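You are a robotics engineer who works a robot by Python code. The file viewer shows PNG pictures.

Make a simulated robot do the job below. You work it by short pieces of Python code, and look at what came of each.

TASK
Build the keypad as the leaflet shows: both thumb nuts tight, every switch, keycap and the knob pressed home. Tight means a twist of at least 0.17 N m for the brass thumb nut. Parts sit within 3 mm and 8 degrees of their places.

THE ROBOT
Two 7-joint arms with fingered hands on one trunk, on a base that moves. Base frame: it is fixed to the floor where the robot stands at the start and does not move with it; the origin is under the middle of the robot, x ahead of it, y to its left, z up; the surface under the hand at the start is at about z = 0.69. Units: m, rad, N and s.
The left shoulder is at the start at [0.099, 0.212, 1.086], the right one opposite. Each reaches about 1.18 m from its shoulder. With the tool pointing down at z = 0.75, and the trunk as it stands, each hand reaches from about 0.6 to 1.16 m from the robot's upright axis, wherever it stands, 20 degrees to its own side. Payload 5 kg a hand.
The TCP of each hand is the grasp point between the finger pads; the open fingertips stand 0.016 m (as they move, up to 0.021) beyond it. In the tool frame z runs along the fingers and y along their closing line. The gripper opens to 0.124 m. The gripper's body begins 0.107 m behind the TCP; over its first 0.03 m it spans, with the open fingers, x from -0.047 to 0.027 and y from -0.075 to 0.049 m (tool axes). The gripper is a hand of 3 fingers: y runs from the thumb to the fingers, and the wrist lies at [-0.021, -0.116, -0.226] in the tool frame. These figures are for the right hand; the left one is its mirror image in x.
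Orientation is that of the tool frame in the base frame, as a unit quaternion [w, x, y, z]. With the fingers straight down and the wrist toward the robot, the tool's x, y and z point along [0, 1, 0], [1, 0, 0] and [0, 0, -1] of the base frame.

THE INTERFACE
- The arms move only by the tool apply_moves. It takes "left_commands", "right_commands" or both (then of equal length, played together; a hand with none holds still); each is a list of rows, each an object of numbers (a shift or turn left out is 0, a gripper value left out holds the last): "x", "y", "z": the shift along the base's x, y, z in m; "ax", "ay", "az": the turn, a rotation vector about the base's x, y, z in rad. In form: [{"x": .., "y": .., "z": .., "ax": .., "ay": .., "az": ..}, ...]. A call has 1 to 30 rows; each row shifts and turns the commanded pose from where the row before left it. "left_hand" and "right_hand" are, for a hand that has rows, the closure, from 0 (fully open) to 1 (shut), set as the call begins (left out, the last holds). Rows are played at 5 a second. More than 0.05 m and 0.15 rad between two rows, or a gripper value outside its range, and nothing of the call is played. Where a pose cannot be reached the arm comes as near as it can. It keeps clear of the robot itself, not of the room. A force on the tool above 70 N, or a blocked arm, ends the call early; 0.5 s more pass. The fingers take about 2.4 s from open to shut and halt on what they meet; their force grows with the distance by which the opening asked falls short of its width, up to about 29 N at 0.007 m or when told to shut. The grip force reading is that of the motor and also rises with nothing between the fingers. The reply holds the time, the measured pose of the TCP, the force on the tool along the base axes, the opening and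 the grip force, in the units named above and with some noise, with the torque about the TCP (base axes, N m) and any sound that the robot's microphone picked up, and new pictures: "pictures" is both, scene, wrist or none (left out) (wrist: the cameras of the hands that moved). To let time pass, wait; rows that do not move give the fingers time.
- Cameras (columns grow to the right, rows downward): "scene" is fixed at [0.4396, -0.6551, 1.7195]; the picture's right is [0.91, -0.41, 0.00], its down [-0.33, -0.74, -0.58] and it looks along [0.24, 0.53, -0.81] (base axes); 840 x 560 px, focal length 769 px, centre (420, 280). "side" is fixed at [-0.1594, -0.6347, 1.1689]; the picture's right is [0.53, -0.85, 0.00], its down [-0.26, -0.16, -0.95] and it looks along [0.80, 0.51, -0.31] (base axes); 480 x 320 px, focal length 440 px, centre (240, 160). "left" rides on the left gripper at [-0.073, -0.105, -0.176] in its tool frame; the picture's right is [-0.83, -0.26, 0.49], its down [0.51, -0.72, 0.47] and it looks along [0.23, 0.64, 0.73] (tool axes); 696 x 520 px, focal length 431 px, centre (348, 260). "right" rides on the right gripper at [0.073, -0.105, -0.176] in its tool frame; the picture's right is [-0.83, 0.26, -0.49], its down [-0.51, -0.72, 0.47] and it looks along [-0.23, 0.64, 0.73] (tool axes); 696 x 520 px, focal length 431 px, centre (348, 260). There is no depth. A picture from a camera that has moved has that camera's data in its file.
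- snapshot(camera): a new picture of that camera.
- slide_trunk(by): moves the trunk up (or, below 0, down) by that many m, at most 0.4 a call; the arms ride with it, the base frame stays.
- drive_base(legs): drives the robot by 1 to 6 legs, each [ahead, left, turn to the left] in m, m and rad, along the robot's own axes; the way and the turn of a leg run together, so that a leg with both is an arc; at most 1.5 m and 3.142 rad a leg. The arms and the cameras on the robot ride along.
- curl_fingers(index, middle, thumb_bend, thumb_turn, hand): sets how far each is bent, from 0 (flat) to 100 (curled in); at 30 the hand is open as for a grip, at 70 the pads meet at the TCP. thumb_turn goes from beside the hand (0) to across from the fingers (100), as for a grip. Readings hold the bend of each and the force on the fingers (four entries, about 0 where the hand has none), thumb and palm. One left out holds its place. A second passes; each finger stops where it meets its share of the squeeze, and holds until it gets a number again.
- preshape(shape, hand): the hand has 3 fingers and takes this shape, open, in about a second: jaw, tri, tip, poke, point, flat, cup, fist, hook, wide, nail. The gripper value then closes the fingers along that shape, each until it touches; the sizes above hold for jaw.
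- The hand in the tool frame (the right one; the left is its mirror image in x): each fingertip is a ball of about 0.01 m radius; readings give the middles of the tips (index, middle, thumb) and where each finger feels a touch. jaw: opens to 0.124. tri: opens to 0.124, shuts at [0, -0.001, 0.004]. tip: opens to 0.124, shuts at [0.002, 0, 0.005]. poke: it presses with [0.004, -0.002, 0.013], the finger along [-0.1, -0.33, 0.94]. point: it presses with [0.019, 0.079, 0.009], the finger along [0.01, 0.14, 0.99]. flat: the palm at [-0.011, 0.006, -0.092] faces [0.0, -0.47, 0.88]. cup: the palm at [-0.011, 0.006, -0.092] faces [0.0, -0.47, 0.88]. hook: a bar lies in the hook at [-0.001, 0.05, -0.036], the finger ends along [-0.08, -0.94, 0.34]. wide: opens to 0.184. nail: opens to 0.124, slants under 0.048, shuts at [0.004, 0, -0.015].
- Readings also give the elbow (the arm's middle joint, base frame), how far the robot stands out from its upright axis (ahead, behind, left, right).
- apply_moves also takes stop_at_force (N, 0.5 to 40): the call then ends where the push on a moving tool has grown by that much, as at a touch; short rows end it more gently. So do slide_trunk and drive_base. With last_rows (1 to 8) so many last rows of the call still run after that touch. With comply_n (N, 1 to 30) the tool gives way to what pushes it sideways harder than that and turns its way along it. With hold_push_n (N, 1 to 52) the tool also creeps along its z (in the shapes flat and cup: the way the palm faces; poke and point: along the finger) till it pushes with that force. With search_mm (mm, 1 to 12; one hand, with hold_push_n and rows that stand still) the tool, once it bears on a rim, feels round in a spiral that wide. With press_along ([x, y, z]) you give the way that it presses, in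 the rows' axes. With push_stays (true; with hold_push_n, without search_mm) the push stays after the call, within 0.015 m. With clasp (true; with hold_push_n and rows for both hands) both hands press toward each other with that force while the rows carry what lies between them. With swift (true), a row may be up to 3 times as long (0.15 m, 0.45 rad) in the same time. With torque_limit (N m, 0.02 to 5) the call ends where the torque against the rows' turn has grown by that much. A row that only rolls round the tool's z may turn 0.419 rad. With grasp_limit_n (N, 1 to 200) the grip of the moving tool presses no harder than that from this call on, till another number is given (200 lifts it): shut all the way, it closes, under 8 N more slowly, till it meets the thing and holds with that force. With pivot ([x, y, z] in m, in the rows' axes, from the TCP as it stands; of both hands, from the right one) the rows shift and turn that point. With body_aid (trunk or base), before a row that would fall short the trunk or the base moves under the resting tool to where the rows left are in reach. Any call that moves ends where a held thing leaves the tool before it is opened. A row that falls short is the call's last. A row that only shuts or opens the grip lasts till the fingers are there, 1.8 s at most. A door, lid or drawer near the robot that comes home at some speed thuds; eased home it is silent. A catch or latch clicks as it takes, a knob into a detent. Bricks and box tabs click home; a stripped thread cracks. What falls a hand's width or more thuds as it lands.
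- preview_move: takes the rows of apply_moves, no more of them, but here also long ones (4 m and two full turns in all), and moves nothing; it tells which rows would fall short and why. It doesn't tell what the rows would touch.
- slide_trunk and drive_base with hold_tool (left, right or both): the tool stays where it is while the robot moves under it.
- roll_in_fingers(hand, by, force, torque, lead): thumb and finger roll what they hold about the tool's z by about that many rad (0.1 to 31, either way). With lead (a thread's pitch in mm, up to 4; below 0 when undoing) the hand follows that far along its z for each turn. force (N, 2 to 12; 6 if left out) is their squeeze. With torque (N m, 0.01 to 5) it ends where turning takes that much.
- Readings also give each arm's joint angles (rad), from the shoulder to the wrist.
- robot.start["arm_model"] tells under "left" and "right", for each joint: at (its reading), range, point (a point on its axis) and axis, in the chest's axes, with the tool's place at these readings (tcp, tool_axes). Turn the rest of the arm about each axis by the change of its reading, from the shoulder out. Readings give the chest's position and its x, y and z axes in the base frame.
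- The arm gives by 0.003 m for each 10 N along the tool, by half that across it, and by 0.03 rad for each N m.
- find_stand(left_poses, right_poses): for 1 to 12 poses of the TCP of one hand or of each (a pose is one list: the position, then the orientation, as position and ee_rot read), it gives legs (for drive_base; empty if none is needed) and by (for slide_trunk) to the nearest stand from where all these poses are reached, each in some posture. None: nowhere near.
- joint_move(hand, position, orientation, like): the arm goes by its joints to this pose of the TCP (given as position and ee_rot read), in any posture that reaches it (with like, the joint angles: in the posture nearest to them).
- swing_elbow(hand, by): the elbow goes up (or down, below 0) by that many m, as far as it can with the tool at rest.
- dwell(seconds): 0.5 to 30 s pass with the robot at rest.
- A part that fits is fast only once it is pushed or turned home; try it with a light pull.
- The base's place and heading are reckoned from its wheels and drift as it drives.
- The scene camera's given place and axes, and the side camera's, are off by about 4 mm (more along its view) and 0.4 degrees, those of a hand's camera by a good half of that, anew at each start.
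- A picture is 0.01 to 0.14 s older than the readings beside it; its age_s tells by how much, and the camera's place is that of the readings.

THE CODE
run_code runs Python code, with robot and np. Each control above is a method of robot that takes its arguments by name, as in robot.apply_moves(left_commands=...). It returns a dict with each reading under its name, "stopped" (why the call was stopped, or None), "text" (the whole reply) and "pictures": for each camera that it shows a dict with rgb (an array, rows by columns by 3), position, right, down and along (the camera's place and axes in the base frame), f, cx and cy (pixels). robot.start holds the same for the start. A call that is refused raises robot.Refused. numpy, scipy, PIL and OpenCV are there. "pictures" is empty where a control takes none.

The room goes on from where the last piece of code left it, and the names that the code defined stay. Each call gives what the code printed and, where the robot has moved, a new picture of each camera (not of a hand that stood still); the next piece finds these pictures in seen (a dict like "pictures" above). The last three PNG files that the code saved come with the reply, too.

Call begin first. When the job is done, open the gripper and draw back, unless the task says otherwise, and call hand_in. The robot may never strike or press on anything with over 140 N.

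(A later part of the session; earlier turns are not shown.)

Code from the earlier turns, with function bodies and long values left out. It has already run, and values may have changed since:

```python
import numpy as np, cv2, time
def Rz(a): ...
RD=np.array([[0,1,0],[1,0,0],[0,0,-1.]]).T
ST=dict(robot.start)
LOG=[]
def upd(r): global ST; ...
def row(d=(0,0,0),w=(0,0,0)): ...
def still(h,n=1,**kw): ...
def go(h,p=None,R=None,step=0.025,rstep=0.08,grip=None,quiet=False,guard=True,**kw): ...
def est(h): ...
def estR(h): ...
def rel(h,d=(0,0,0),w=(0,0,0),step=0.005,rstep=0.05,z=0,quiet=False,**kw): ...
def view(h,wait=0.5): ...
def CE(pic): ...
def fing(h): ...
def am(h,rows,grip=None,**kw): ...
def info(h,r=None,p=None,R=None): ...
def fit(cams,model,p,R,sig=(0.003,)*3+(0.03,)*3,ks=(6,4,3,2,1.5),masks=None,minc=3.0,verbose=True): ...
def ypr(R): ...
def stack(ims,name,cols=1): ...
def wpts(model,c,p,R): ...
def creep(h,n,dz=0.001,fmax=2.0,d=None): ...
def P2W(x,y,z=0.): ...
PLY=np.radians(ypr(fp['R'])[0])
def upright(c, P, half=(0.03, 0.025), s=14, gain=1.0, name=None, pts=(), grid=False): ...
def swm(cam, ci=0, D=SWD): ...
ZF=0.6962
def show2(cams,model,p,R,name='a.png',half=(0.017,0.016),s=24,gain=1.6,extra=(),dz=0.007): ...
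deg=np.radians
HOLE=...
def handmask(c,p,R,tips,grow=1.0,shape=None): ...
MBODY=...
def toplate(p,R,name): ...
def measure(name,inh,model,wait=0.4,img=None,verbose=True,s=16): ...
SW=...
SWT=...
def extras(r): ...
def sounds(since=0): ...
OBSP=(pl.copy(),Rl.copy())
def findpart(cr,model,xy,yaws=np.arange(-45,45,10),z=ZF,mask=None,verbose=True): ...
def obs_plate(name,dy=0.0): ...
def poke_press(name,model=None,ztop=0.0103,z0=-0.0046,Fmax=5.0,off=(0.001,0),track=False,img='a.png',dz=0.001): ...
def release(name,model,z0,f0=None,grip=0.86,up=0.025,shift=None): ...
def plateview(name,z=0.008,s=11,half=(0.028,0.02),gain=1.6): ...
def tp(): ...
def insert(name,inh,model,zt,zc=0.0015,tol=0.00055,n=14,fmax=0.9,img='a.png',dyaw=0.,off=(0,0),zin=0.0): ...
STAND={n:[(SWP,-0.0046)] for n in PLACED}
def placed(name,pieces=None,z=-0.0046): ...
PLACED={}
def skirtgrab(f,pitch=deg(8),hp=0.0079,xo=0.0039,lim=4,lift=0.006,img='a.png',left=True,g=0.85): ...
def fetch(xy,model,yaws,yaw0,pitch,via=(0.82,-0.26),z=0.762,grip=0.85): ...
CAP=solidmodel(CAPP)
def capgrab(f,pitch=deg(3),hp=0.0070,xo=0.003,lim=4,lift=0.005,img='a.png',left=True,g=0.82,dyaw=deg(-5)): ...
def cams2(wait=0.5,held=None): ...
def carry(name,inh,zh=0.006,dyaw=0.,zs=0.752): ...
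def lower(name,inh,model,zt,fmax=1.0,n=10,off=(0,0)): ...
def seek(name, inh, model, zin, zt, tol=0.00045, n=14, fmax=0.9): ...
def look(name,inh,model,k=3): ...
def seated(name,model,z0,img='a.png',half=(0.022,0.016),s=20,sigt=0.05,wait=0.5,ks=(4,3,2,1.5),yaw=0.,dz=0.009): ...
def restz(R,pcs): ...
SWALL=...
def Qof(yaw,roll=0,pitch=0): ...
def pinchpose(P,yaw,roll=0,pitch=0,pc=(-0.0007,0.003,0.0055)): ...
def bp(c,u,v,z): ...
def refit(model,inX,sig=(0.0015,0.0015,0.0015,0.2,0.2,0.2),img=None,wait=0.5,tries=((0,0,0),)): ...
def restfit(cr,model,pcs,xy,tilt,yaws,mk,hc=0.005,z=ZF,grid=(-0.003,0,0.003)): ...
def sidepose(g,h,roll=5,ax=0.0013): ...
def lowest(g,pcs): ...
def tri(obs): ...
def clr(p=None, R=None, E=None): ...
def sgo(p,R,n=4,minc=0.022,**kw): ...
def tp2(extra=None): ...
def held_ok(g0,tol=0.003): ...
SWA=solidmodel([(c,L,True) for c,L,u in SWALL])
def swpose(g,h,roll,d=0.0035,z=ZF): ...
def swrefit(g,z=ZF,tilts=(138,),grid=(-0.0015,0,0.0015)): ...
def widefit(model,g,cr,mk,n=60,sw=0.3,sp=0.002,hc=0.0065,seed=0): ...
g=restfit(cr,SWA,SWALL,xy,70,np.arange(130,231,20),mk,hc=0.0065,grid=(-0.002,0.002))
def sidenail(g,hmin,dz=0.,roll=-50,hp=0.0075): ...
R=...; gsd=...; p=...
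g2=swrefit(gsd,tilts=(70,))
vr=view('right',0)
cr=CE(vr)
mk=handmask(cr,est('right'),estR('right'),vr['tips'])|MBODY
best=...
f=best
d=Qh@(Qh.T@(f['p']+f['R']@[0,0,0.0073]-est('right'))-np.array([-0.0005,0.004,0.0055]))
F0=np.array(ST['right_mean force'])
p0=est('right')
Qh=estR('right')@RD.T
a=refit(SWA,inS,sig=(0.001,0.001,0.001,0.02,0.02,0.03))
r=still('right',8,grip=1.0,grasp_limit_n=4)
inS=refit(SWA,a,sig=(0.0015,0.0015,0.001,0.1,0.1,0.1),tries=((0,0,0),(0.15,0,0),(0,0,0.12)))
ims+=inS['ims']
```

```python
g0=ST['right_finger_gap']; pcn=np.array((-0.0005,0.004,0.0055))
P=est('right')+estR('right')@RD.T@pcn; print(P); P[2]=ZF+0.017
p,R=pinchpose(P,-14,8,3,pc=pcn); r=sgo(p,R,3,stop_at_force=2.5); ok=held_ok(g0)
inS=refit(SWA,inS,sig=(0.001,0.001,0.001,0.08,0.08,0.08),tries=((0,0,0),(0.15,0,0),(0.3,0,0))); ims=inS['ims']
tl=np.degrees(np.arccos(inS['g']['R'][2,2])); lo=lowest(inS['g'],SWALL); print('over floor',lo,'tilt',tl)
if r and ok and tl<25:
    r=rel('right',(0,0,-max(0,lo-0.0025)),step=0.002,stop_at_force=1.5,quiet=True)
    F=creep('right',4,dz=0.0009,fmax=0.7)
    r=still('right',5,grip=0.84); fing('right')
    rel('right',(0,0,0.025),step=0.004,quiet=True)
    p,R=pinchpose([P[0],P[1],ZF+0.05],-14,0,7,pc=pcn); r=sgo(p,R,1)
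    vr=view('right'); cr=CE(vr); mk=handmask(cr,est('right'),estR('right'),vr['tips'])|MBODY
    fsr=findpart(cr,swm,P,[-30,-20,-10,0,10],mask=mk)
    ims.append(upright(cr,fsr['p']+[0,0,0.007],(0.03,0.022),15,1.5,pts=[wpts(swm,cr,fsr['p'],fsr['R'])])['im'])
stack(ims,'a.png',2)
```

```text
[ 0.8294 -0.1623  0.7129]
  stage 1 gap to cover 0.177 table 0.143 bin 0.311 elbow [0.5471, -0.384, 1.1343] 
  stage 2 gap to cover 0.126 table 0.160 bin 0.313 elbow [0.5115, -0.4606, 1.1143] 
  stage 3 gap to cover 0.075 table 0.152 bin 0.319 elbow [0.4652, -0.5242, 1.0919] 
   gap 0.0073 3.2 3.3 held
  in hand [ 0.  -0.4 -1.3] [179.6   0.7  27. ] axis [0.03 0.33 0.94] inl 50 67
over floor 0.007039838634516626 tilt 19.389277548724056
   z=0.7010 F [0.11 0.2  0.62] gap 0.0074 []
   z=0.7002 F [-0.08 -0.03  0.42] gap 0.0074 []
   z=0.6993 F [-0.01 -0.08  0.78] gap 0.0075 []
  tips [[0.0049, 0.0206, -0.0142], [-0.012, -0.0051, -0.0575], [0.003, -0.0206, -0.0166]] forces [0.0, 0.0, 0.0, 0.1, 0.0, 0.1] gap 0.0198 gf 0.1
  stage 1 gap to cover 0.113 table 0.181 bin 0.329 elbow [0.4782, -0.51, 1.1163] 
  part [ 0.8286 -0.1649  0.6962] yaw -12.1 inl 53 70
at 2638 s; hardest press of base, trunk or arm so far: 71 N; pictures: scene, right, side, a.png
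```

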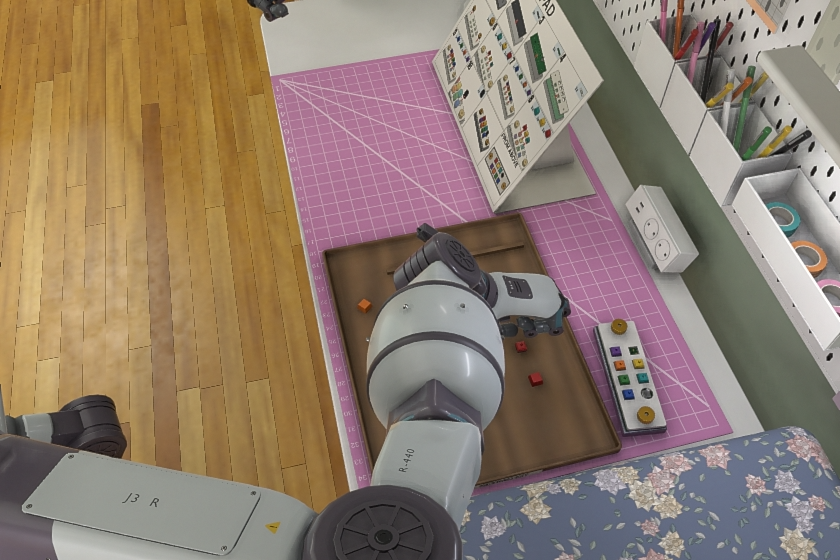

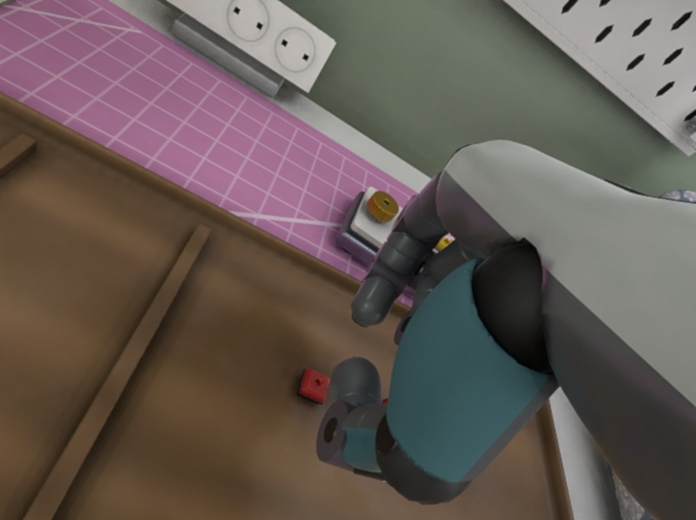

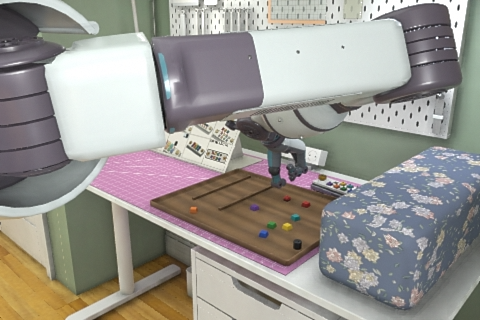

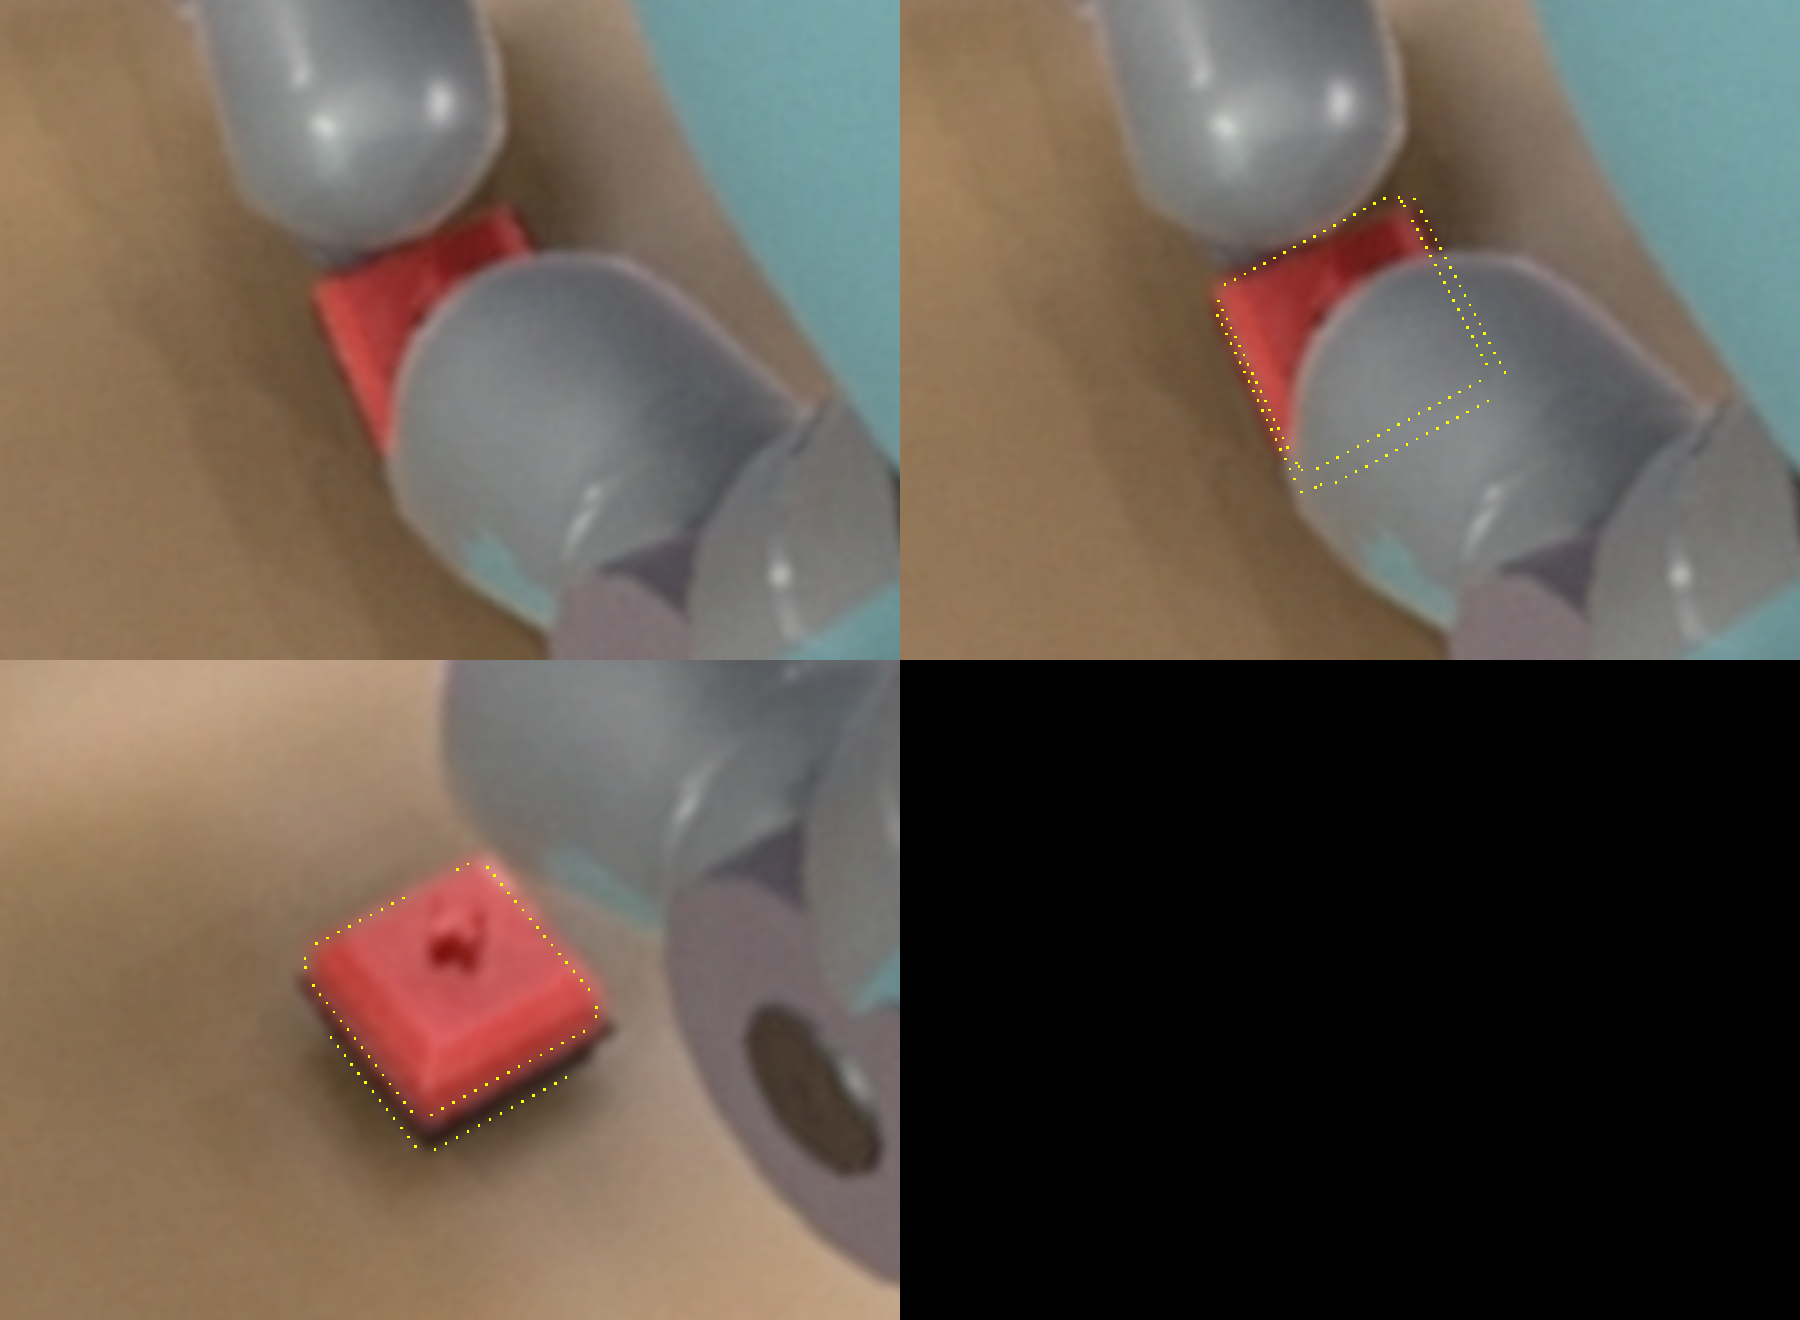

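```python
go('left',[0.80,0.17,0.86],OBSP[1],step=0.03,quiet=True); go('left',[0.9485,-0.05,0.797],OBSP[1],step=0.025,quiet=True,stop_at_force=4); obs_plate('red'); info('left')
print(list(STAND),PLACED)
p,R=pinchpose([*fsr['p'][:2],ZF+0.04],-17,0,-4,pc=pcn); sgo(p,R,1)
inh=skirtgrab(fsr,pitch=deg(-4),hp=0.0080,xo=0.0045,left=False)
print(clr())
```

```text
L t=2653.0 p=[ 1.0078 -0.142   0.7935] est=[ 1.008  -0.1423  0.794 ] F=[0.3, 0.5, 0.7] T=[-0.02, -0.01, 0.0] gap=0.0000 gf=0.1 elz=1.01
['yellow', 'teal', 'purple', 'orange', 'green', 'blue'] {}
  stage 1 gap to cover 0.122 table 0.194 bin 0.287 elbow [0.4815, -0.4982, 1.1176] 
  part [ 0.8299 -0.1648  0.6962] yaw -12.3 inl 46 69
  part [ 0.8301 -0.1654  0.6962] yaw -11.7 inl 49 61
R t=2658.5 p=[ 0.8295 -0.1701  0.6993] est=[ 0.829  -0.1698  0.6988] F=[0.3, -0.2, 1.1] T=[0.01, 0.0, 0.01] gap=0.0203 gf=0.1 elz=1.11
R t=2662.6 p=[ 0.8294 -0.1697  0.6997] est=[ 0.8291 -0.1698  0.699 ] F=[0.2, 0.2, 1.1] T=[0.06, -0.01, 0.0] gap=0.0062 gf=3.9 elz=1.11 |left_mean force: [0.11, -0.2, 0.03] |right_mean force: [0.17, 0.14, 0.92] |right_touch: [[-0.0008, 0.0056, -0.0047], None, [-0.0009, -0.0073, -0.0062]] |hardest press of base, trunk or arm so far: 71 N |stops so far: 1
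  tips [[0.0051, 0.0133, -0.0147], [-0.0125, -0.0038, -0.0656], [0.0025, -0.0163, -0.0159]] forces [4.0, 0.0, 0.1, 0.0, 4.0, 0.0] gap 0.0062 gf 3.9
  tips [[0.0044, 0.0136, -0.0126], [-0.0125, -0.0038, -0.0656], [0.0024, -0.0149, -0.016]] forces [3.5, 0.0, 0.0, 0.1, 3.6, 0.0] gap 0.0056 gf 3.9
  in hand [-0.4  3.4 -2.7] yaw 7.9 tilt [-0.1 -1.1] inl 38 48
(np.float64(0.107), np.float64(0.168), np.float64(0.289), array([ 0.727, -0.161,  0.938]))
at 2664 s; hardest press of base, trunk or arm so far: 71 N; pictures: scene, right, left, side, a.png
```

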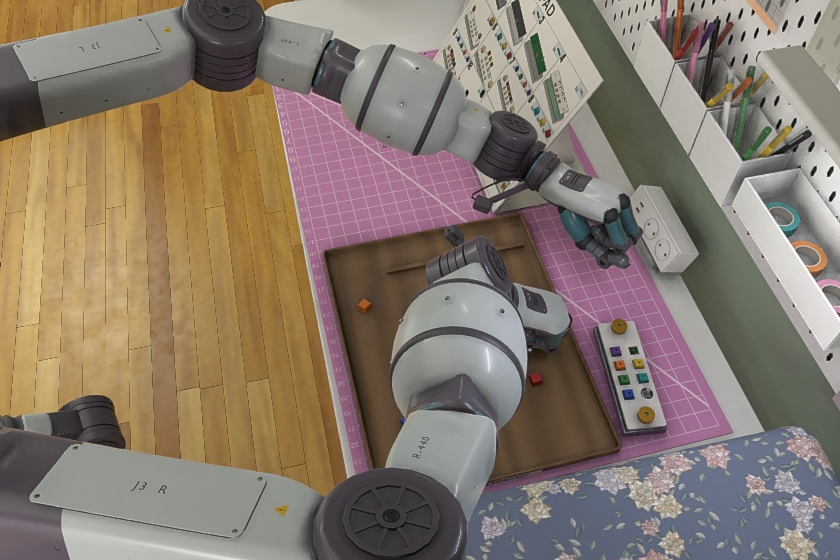

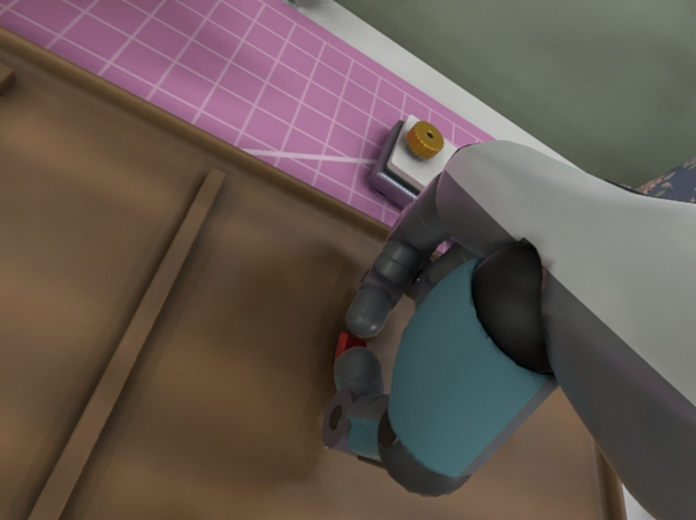

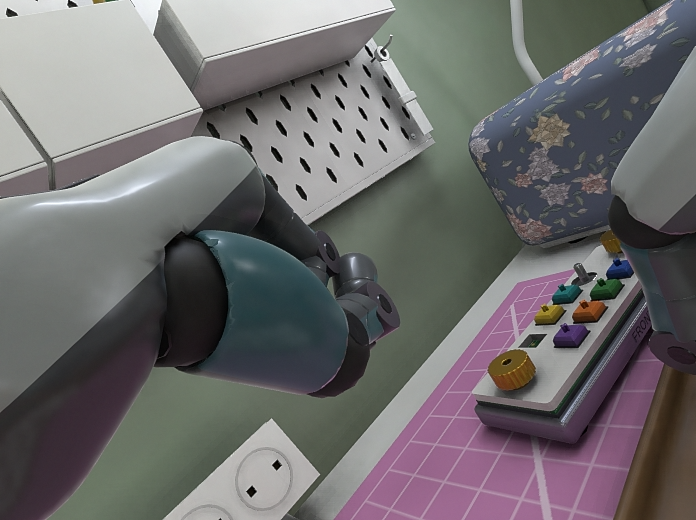

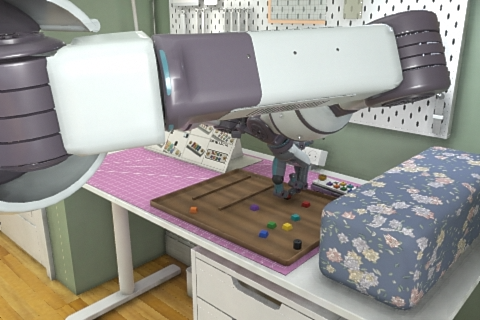

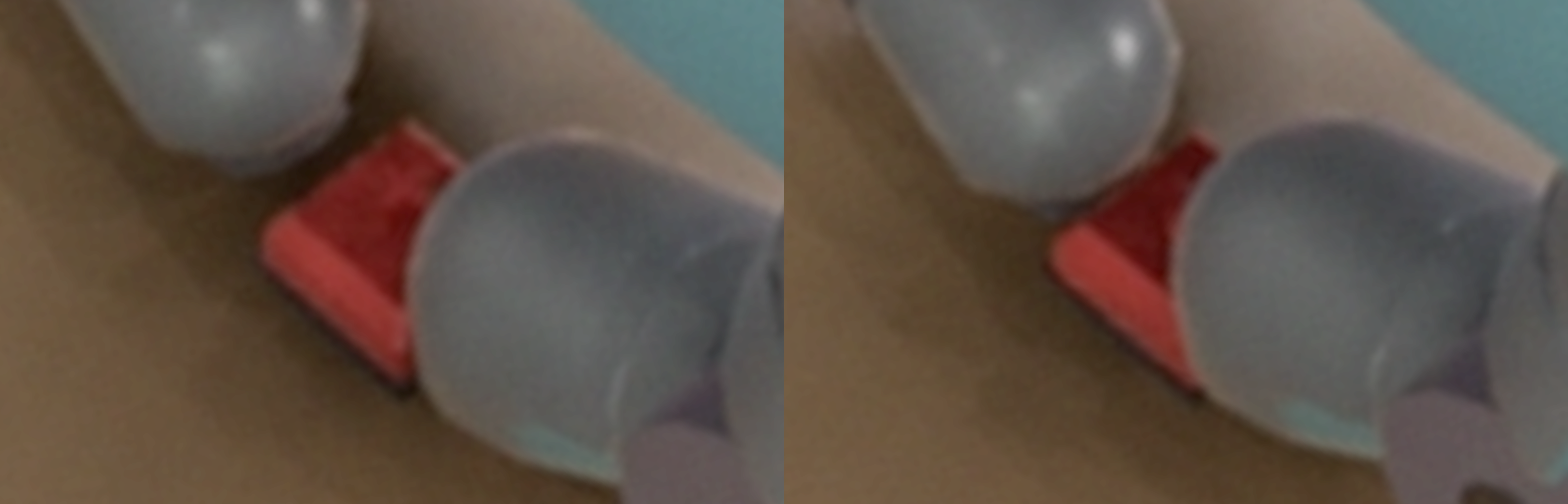

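```python
n0=len(LOG); g0=ST['right_finger_gap']
rel('right',(0,0,0.03),step=0.005,quiet=True)
carry('red',inh,zh=0.008); print(clr()[:3])
if abs(ST['right_finger_gap']-g0)>0.003: print('lost on the way')
else:
    f=measure('red',inh,SW)
    if np.abs(ypr(Rz(PLY).T@f['R'])[1:]).max()<9 and f['inl']>0.5*f['n']:
        f=insert('red',inh,SW,-0.0012)
        if f['why'] in ('down','slipped'):
            g=release('red',SWT,-0.0044,f,grip=0.94 if ST['right_finger_gap']<0.002 else 0.9)
    else: f=measure('red',inh,SW,img='a.png')
print(sounds(n0))
```

```text
R t=2672.4 p=[ 0.975  -0.2514  0.7291] est=[ 0.9751 -0.2516  0.7288] F=[-0.3, -0.1, -0.2] T=[-0.01, 0.01, 0.02] gap=0.0065 gf=4.1 elz=1.10 eR=[-0.006, -0.0, -0.001] |right_touch: [[-0.0006, 0.0058, -0.0058], None, [-0.0009, -0.0091, -0.0052]] |hardest press of base, trunk or arm so far: 71 N |stops so far: 1
(np.float64(0.114), np.float64(0.192), np.float64(0.129))
  by hand [ 1.96 -0.99  6.3 ] [-0.7 -0.3 -1.4] | seen [0.56 0.15 8.17] [-2.  -2.5 -0.4] inl 110 129 plate inl [150, 416] F [-0.16, -0.2, 0.04]
  seen [0.52 0.12 8.21] [-2.6 -2.2 -0.8] inl 113 129 F [-0.2  0.  -0.2]
    [('hardest press of base, trunk or arm so far', '71 N'), ('stops so far', 1)]
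  seen [-0.75 -0.82  7.33] [-0.8 -2.7 -0.4] inl 114 125 F [0.4 0.1 0.1]
    [('hardest press of base, trunk or arm so far', '71 N'), ('stops so far', 1)]
  seen [-0.33 -0.44  5.2 ] [-0.5  0.8 -0.3] inl 93 123 F [-0.3 -0.4  0. ]
    [('hardest press of base, trunk or arm so far', '71 N'), ('stops so far', 1)]
  seen [-0.24  0.45  3.23] [-0.7  2.2 -1.2] inl 108 125 F [-0.2 -0.6  0.3]
    [('hardest press of base, trunk or arm so far', '71 N'), ('stops so far', 1)]
  seen [-0.31  0.41  2.33] [-0.9  2.4 -1.5] inl 102 124 F [-0.2 -0.1 -0.4]
    [('hardest press of base, trunk or arm so far', '71 N'), ('stops so far', 1)]
   hand [-0.46 -0.63  1.37] F [ 0.   0.3 -0.2] 0.0075 4.0 3.9
    [('hardest press of base, trunk or arm so far', '71 N'), ('stops so far', 1)]
   hand [-0.43 -0.63  0.26] F [ 0.3  0.1 -0.3] 0.0073 3.9 4.0
    [('hardest press of base, trunk or arm so far', '71 N'), ('stops so far', 1)]
   hand [-0.24 -0.61 -0.33] F [0.6 0.1 0.7] 0.0074 4.0 3.3
    [('hardest press of base, trunk or arm so far', '71 N'), ('stops so far', 1)]
   hand [ 0.25  0.53 -0.5 ] F [-1.9  1.   1.1] 0.004 0.0 2.6
  insert ends: down
  open 0.0112 [-0.67, 0.48, 0.43] [0.0, 0.0, 0.0, 0.0, 0.0, 0.0] [('hardest press of base, trunk or arm so far', '71 N'), ('stops so far', 1)]
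  red sits at [-0.16  0.02 -4.53] [ 0.5  0.1 -0.5] inl 172 198 plate [174, 460] [-0.2  0.6]
[]
at 2686 s; hardest press of base, trunk or arm so far: 71 N; pictures: scene, right, side, a.png
```

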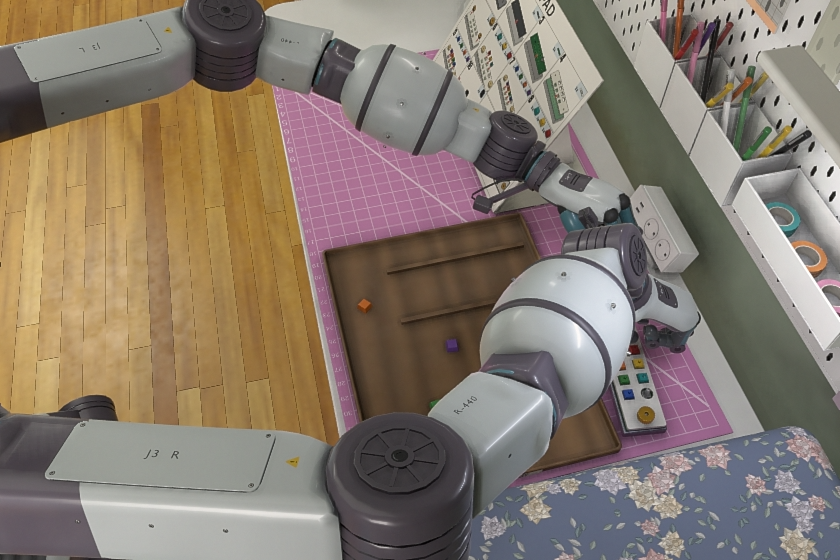

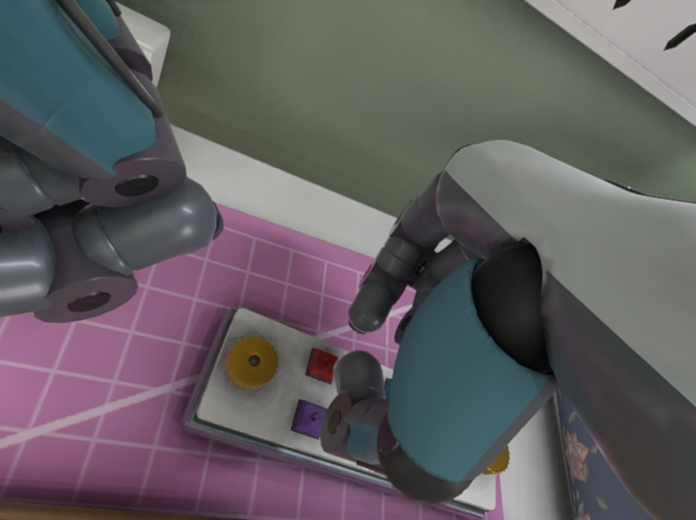

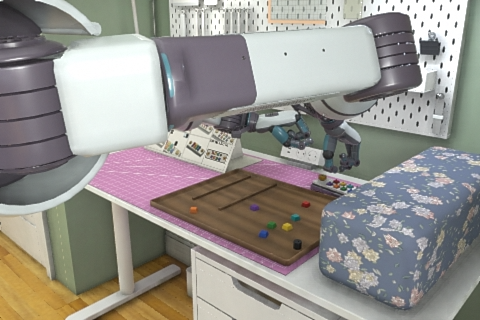

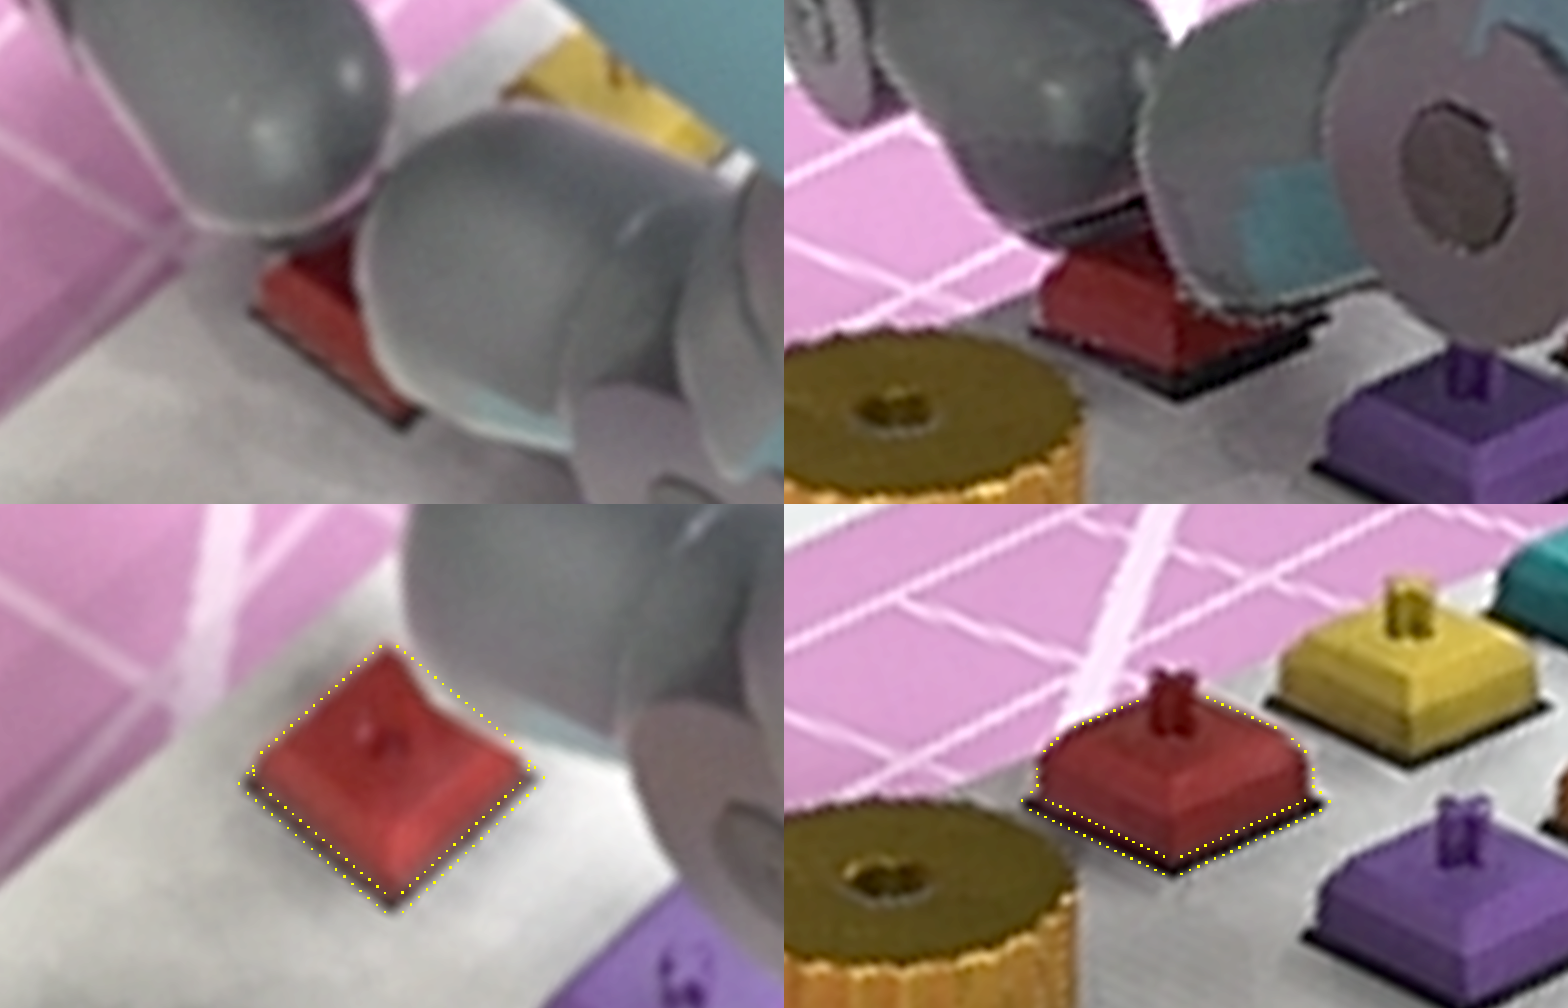

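```python
_extras=extras
def extras(r): return [e for e in _extras(r) if not (e[0].startswith('hardest press') and e[1]=='71 N') and not (e[0]=='stops so far' and e[1]==1)]
placed('red'); f=poke_press('red',img='a.png'); print(clr()[:3])
```

```text
ball [ 1.71 -1.44 24.4 ] [244, 463]
  ball [ 1.78 -0.13 21.3 ] [237, 464]
  ball [ 0.82 -0.09 20.3 ] [234, 460]
  -1.1 F [ 0.2 -0.1  0.2]  []
  -2.3 F [ 0.1 -0.2 -0.4]  []
  -3.3 F [0.2 0.2 0. ]  []
  -4.0 F [0.4 0.  0.3]  []
  -4.6 F [ 0.2 -0.3  1. ]  []
  -5.2 F [ 0.3 -0.4  3.4]  [('heard', 'snap')]
  red sits at [ 0.    0.1  -4.56] [ 0.4 -0.1  0.3] inl 203 223 plate [287, 460] [-0.2  0.6]
  [('time_s: 2702.2', 'heard: snap')]
(np.float64(0.095), np.float64(0.179), np.float64(0.202))
at 2705 s; hardest press of base, trunk or arm so far: 71 N; pictures: scene, right, side, a.png
```

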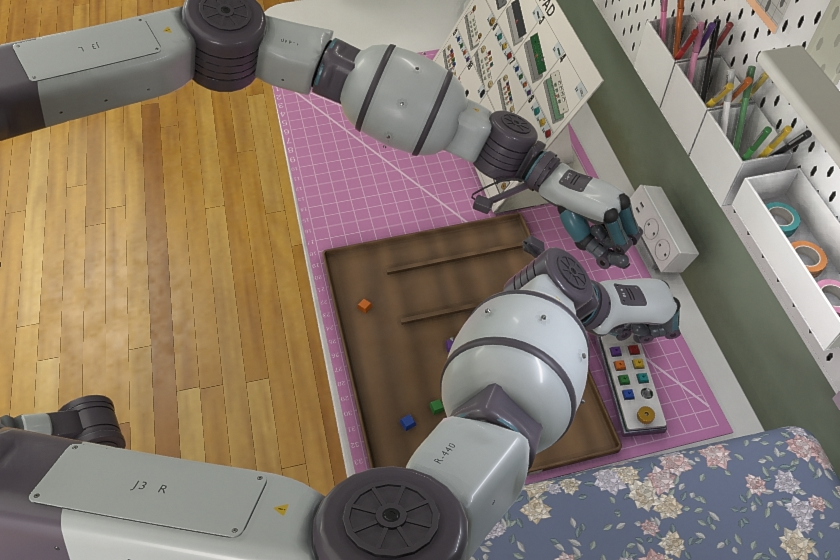

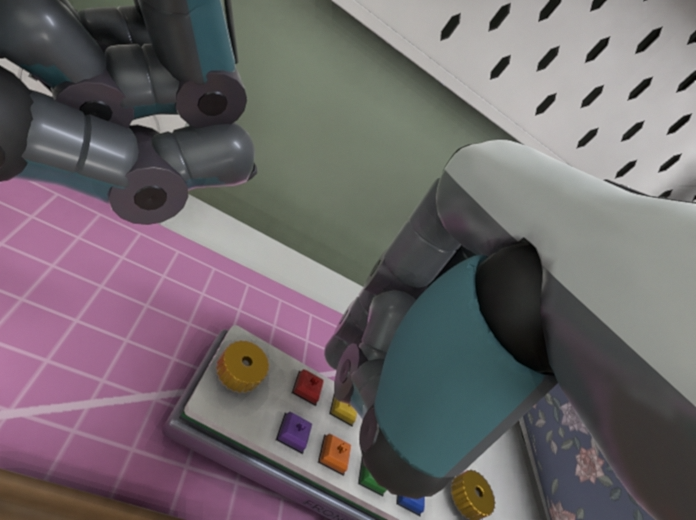

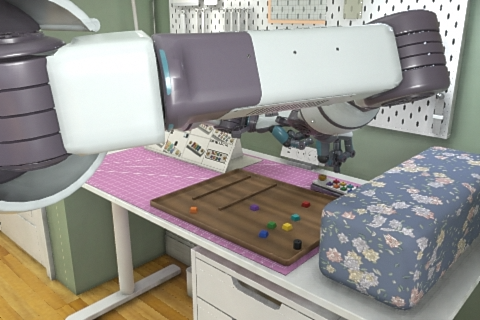

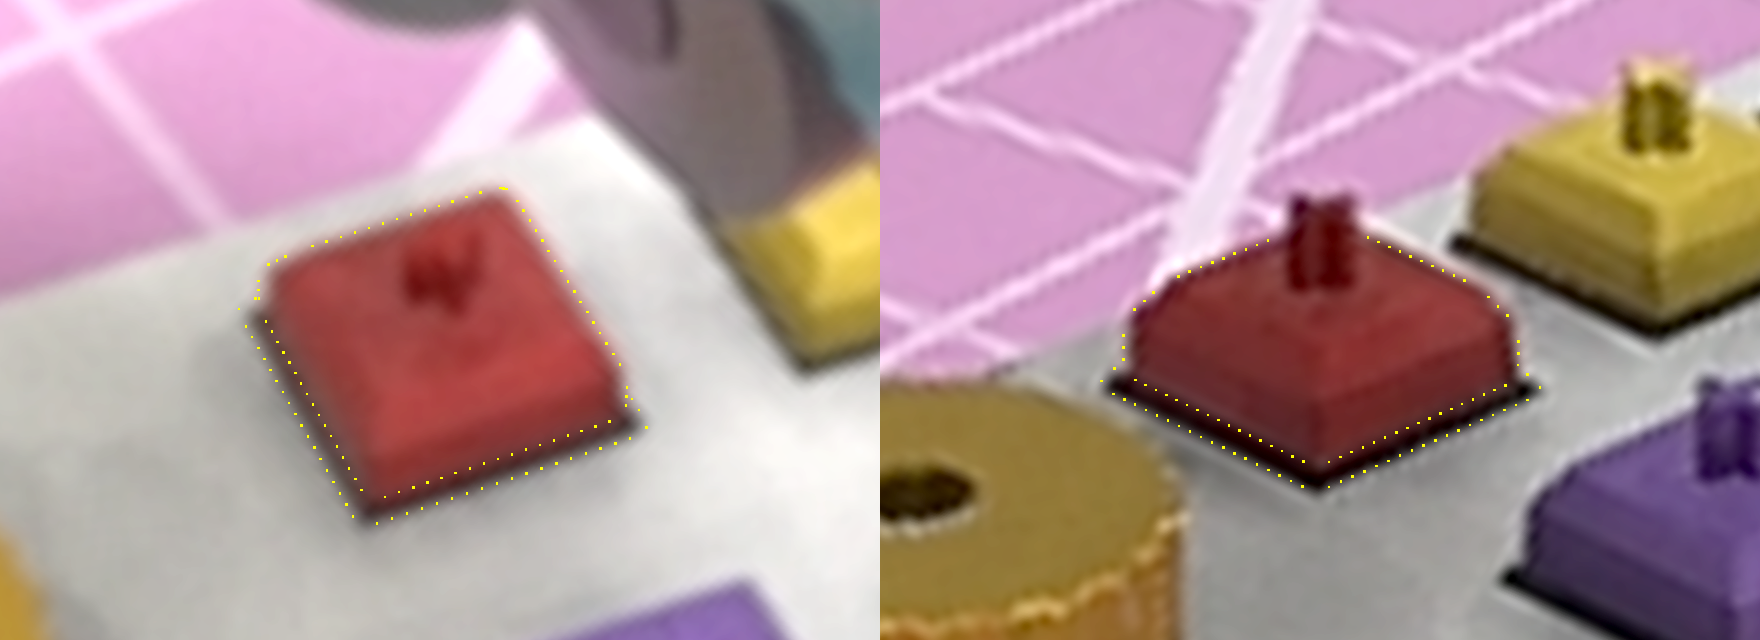

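```python
f=fetch((0.8234,-0.2219),CAP,[-20,-8,5],deg(-13),deg(-1),grip=0.82); print(clr()[:3])
inh=capgrab(f,pitch=deg(-1),hp=0.0062,lim=2.5,xo=0.002,left=False); print(clr()[:3])
```

```text
R t=2714.0 p=[ 0.822  -0.2261  0.7624] est=[ 0.8227 -0.226   0.7621] F=[0.3, -0.7, 0.3] T=[0.0, 0.0, 0.02] gap=0.0225 gf=0.0 elz=1.14
  part [ 0.8244 -0.2224  0.6962] yaw -8.2 inl 98 98
(np.float64(0.12), np.float64(0.221), np.float64(0.291))
  part [ 0.8241 -0.2234  0.6962] yaw -8.2 inl 57 62
  part [ 0.8247 -0.2233  0.6962] yaw -7.4 inl 57 64
R t=2720.3 p=[ 0.8257 -0.2265  0.6951] est=[ 0.825  -0.2256  0.6965] F=[-0.4, 0.1, 0.7] T=[0.02, -0.04, -0.05] gap=0.0225 gf=0.0 elz=1.11
R t=2724.5 p=[ 0.8258 -0.2266  0.6952] est=[ 0.825  -0.2256  0.6965] F=[0.0, 0.8, -0.5] T=[0.0, -0.01, -0.03] gap=0.0099 gf=2.5 elz=1.11 |left_mean force: [-0.06, -0.13, 0.05] |right_mean force: [-0.07, -0.08, 0.2] |right_touch: [[-0.0007, 0.0081, -0.0058], None, [-0.0011, -0.009, -0.0076]] |hardest press of base, trunk or arm so far: 71 N |stops so far: 1
  tips [[0.0054, 0.0151, -0.014], [-0.0123, -0.0036, -0.0631], [0.0034, -0.0173, -0.0167]] forces [3.0, 0.1, 0.0, 0.1, 2.8, 0.0] gap 0.0099 gf 2.5
  tips [[0.0054, 0.0151, -0.014], [-0.0123, -0.0036, -0.0631], [0.0034, -0.0173, -0.0167]] forces [3.0, 0.0, 0.0, 0.0, 2.6, 0.0] gap 0.0099 gf 2.8
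  in hand [ 0.4  2.1 -0.3] yaw 3.2 tilt [-0.1  0.4] inl 51 53
(np.float64(0.072), np.float64(0.159), np.float64(0.295))
at 2726 s; hardest press of base, trunk or arm so far: 71 N; pictures: scene, right, side, a.png
```

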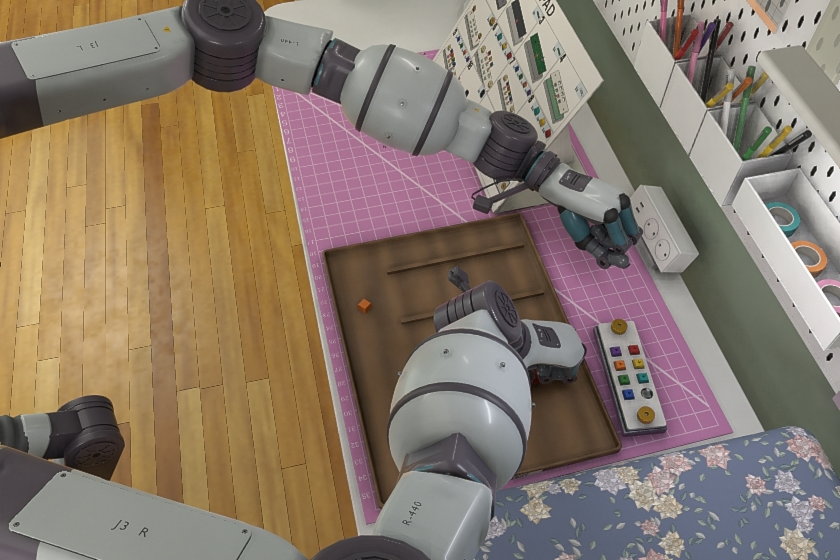

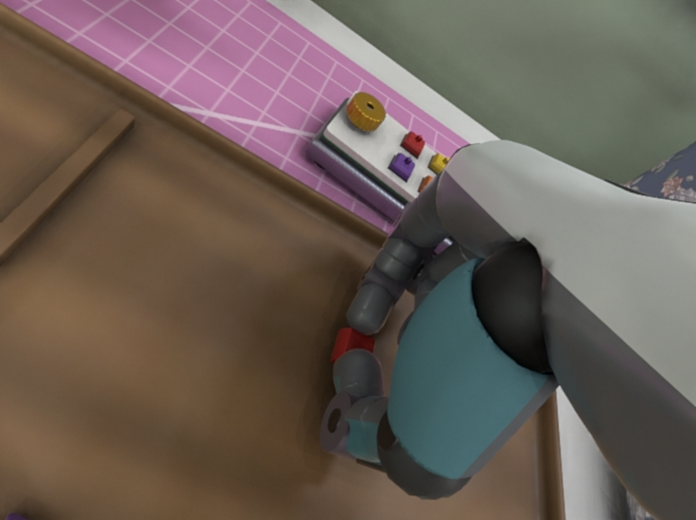

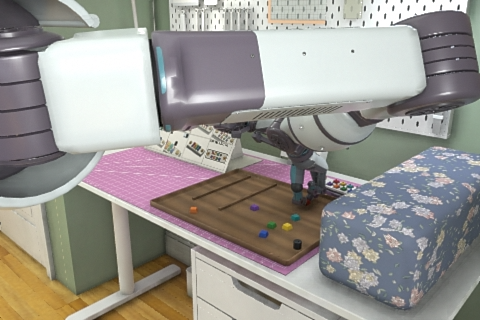

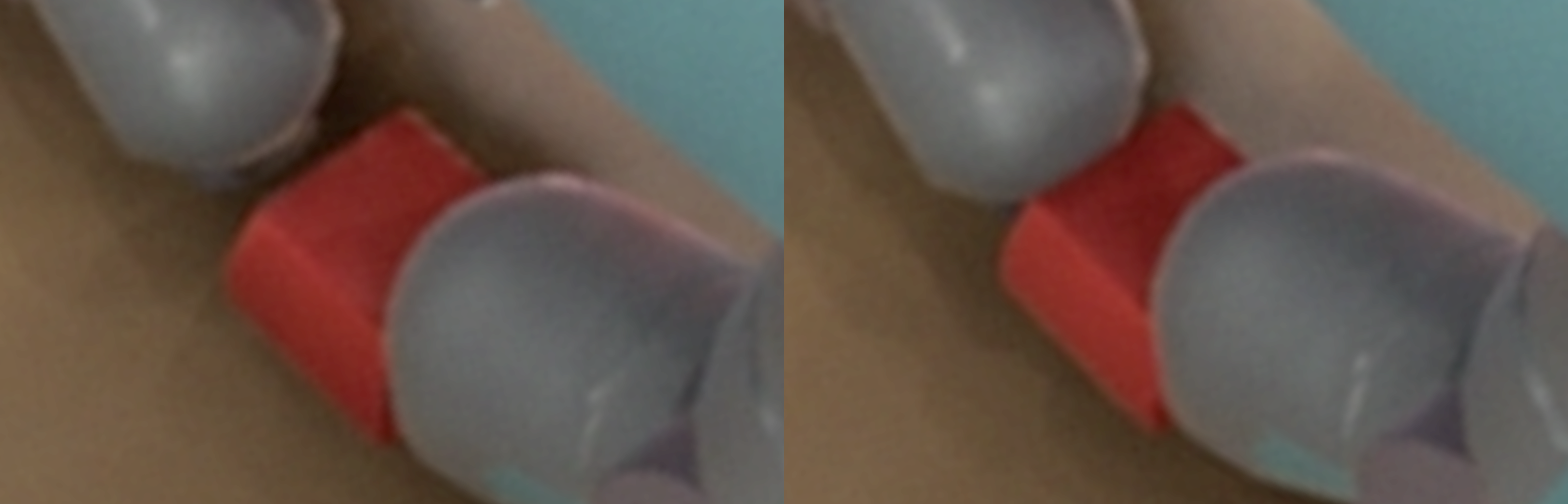

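```python
def capseek(name,inh,off=(-0.001,0.0004),zin=0.0097,n=26,model=None,zt=0.0080,seed=1):
    model=model or CAP; Rp=Rz(PLY); tg=P2W(HOLE[name][0]+off[0],HOLE[name][1]+off[1]); g0=ST['right_finger_gap']; why='steps'; rs=np.random.RandomState(seed); nb=0
    for j in range(n):
        f=measure(name,inh,model,wait=0.6,verbose=False); F=np.array(ST['right_mean force']); Q=f['Rt']@RD.T
        if f['inl']>0.55*f['n']: inh['p']=0.5*inh['p']+0.5*Q.T@(f['p']-f['pt']); inh['R']=Q.T@f['R']
        e=Rp.T@((f['p']+f['pt']+Q@inh['p'])/2-tg); da=PLY-deg(ypr(f['R'])[0])
        print('   seen',*toplate(f['p'],f['R'],name),f['inl'],f['n'],'F',np.round(Rp.T@F,1),ST['right_finger_gap'],ST['right_finger forces'][0],ST['right_finger forces'][4])
        if abs(ST['right_finger_gap']-g0)>0.003: why='slipped'; break
        if np.linalg.norm(e[:2])>0.005 or f['inl']<0.35*f['n']: why='lost'; break
        w=np.zeros(3); bears=F[2]>0.65
        if e[2]<zin:
            if F[2]>1.0 or e[2]<zt-0.0008: why='down'; break
            d=np.array([*np.clip(F[:2]*0.0003*(np.abs(F[:2])>0.6),-0.0006,0.0006),-0.0008])
        elif bears:
            nb+=1; d=-e*0.7; d[2]=0.0007 if (F[2]>1.3 or np.linalg.norm(F[:2])>1.2) else 0
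            if np.abs(e[:2]).max()<0.0004: d[:2]=rs.randn(2)*0.0004
            d=Rp@d
        else:
            d=-e*0.55; far=np.abs(e[:2]).max()>0.0005 or abs(da)>0.035
            d[2]=-min(0.0015,max(0.0007,(e[2]-0.012)*0.5)) if (e[2]>0.0132 or not far) else 0; d=Rp@d
            if abs(da)>0.02 and e[2]>0.0112: w[2]=da*0.6; d+=np.cross(w,f['pt']-f['p'])
        r=am('right',[row(d,w)])
        if extras(r): print('   ',extras(r))
        if r['stopped']: why='stopped'; break
    print('  seek ends:',why); f['why']=why; return f
n0=len(LOG); g0=ST['right_finger_gap']
rel('right',(0,0,0.03),step=0.006,quiet=True)
carry('red',inh,zh=0.0175,zs=0.755)
f=capseek('red',inh)
stack(plateview('red',0.012,14,(0.028,0.018))+show2(f['cams'],CAP,f['p'],f['R'],name=None,half=(0.028,0.018),s=14,gain=1.5,dz=0.004),'a.png',2); print(sounds(n0))
```

```text
R t=2735.3 p=[ 0.9755 -0.2477  0.7329] est=[ 0.9752 -0.2494  0.735 ] F=[-0.4, -0.2, -0.2] T=[0.01, 0.03, 0.02] gap=0.0085 gf=2.6 elz=1.11 eR=[0.002, 0.004, 0.002] |right_touch: [[0.0004, 0.0069, -0.0071], None, [-0.001, -0.0082, -0.0073]] |hardest press of base, trunk or arm so far: 71 N |stops so far: 1
   seen [ 1.27 -0.22 15.29] [ 0.3 -1.6 -2.7] 69 88 F [-0.2  0.  -0.2] 0.0085 3.5 2.0
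   seen [-0.91  0.07 14.6 ] [ 0.9 -3.6 -3.1] 72 86 F [ 0.2  0.1 -0.1] 0.0085 3.4 1.9
   seen [-0.96  0.24 13.88] [ 1.7 -5.1 -3.9] 71 84 F [-0.3  0.1  0.1] 0.0085 3.6 2.0
   seen [-0.81  0.1  12.78] [ 1. -7. -5.] 72 83 F [ 0.1  0.3 -0.2] 0.0085 3.5 2.0
   seen [-0.85  0.15 13.02] [ 1.6 -7.7 -5.9] 73 80 F [-0.2  0.2  0.1] 0.0085 3.6 2.1
   seen [-0.79 -0.85 12.  ] [ 0.6 -8.5 -6.3] 70 80 F [ 0.3  0.1 -0.2] 0.0085 3.5 2.0
   seen [-0.79 -0.76 12.12] [ 0.7 -9.  -6.5] 72 79 F [-0.2  0.   0.1] 0.0085 3.4 2.0
   seen [-0.68  0.2  12.09] [ 0.6 -8.8 -6.9] 72 80 F [ 0.2  0.4 -0.1] 0.0085 3.5 2.0
   seen [-0.65  0.09 11.18] [ 0.  -8.6 -7.8] 71 83 F [ 0.3 -0.2 -0.2] 0.0085 3.6 2.0
   seen [-1.58  0.09 10.2 ] [-0.4 -8.2 -8.4] 68 81 F [-0.   0.1 -0. ] 0.0085 3.6 2.1
   seen [-1.7   0.12 10.27] [-0.8 -7.7 -8.7] 69 79 F [ 0.2 -0.1 -0.2] 0.0085 3.7 2.0
   seen [-0.64  1.09 10.18] [-1.1 -8.4 -8.3] 70 83 F [-0.2  0.2 -0.3] 0.0085 3.6 2.0
   seen [-0.58 -0.13 10.18] [-0.7 -9.2 -8.8] 72 82 F [-0.2  0.2 -0. ] 0.0085 3.5 2.1
   seen [-0.67 -0.06 11.22] [-0.6 -9.3 -8.4] 68 76 F [-0.   0.1  0.1] 0.0085 3.5 2.1
   seen [-0.5   0.96 10.18] [-0.7 -9.3 -8.2] 67 79 F [ 0.1  0.  -0. ] 0.0085 3.7 2.1
   seen [-0.54  1.04 10.31] [-0.4 -9.  -7.7] 67 81 F [-0.2 -0.  -0.7] 0.0085 3.6 2.0
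   seen [-0.61  1.06 10.26] [-0.5 -8.8 -7.4] 65 79 F [-0.1  0.   0.2] 0.0085 3.6 2.0
   seen [-0.57  1.05 10.19] [-0.2 -8.9 -7.2] 66 78 F [-0.2 -0.1  0.1] 0.0085 3.6 2.0
   seen [-1.49  0.01 10.25] [ 0.  -9.  -7.7] 68 79 F [-0.2 -0.1  0.1] 0.0085 3.6 2.0
   seen [-0.52 -0.09 10.22] [-0.3 -8.9 -8.3] 66 79 F [-0.   0.6  0.3] 0.0085 3.6 1.9
   seen [-1.5  -0.03 10.33] [ 0.1 -9.4 -8.2] 69 77 F [-0.1 -0.2  0.3] 0.0085 3.6 1.9
   seen [-1.43  0.01 10.25] [ 0.4 -9.6 -8.2] 70 79 F [ 0.1 -0.1  0.1] 0.0085 3.5 1.9
   seen [-1.27  0.19  9.73] [-0.4 -9.6 -8.4] 74 79 F [0.5 0.1 0.3] 0.0085 4.0 1.9
   seen [-1.02  0.24  9.09] [ -1.4 -10.7  -7.8] 71 83 F [0.5 0.  1. ] 0.0086 3.7 1.6
  seek ends: down
[]
at 2760 s; hardest press of base, trunk or arm so far: 71 N; pictures: scene, right, side, a.png
```

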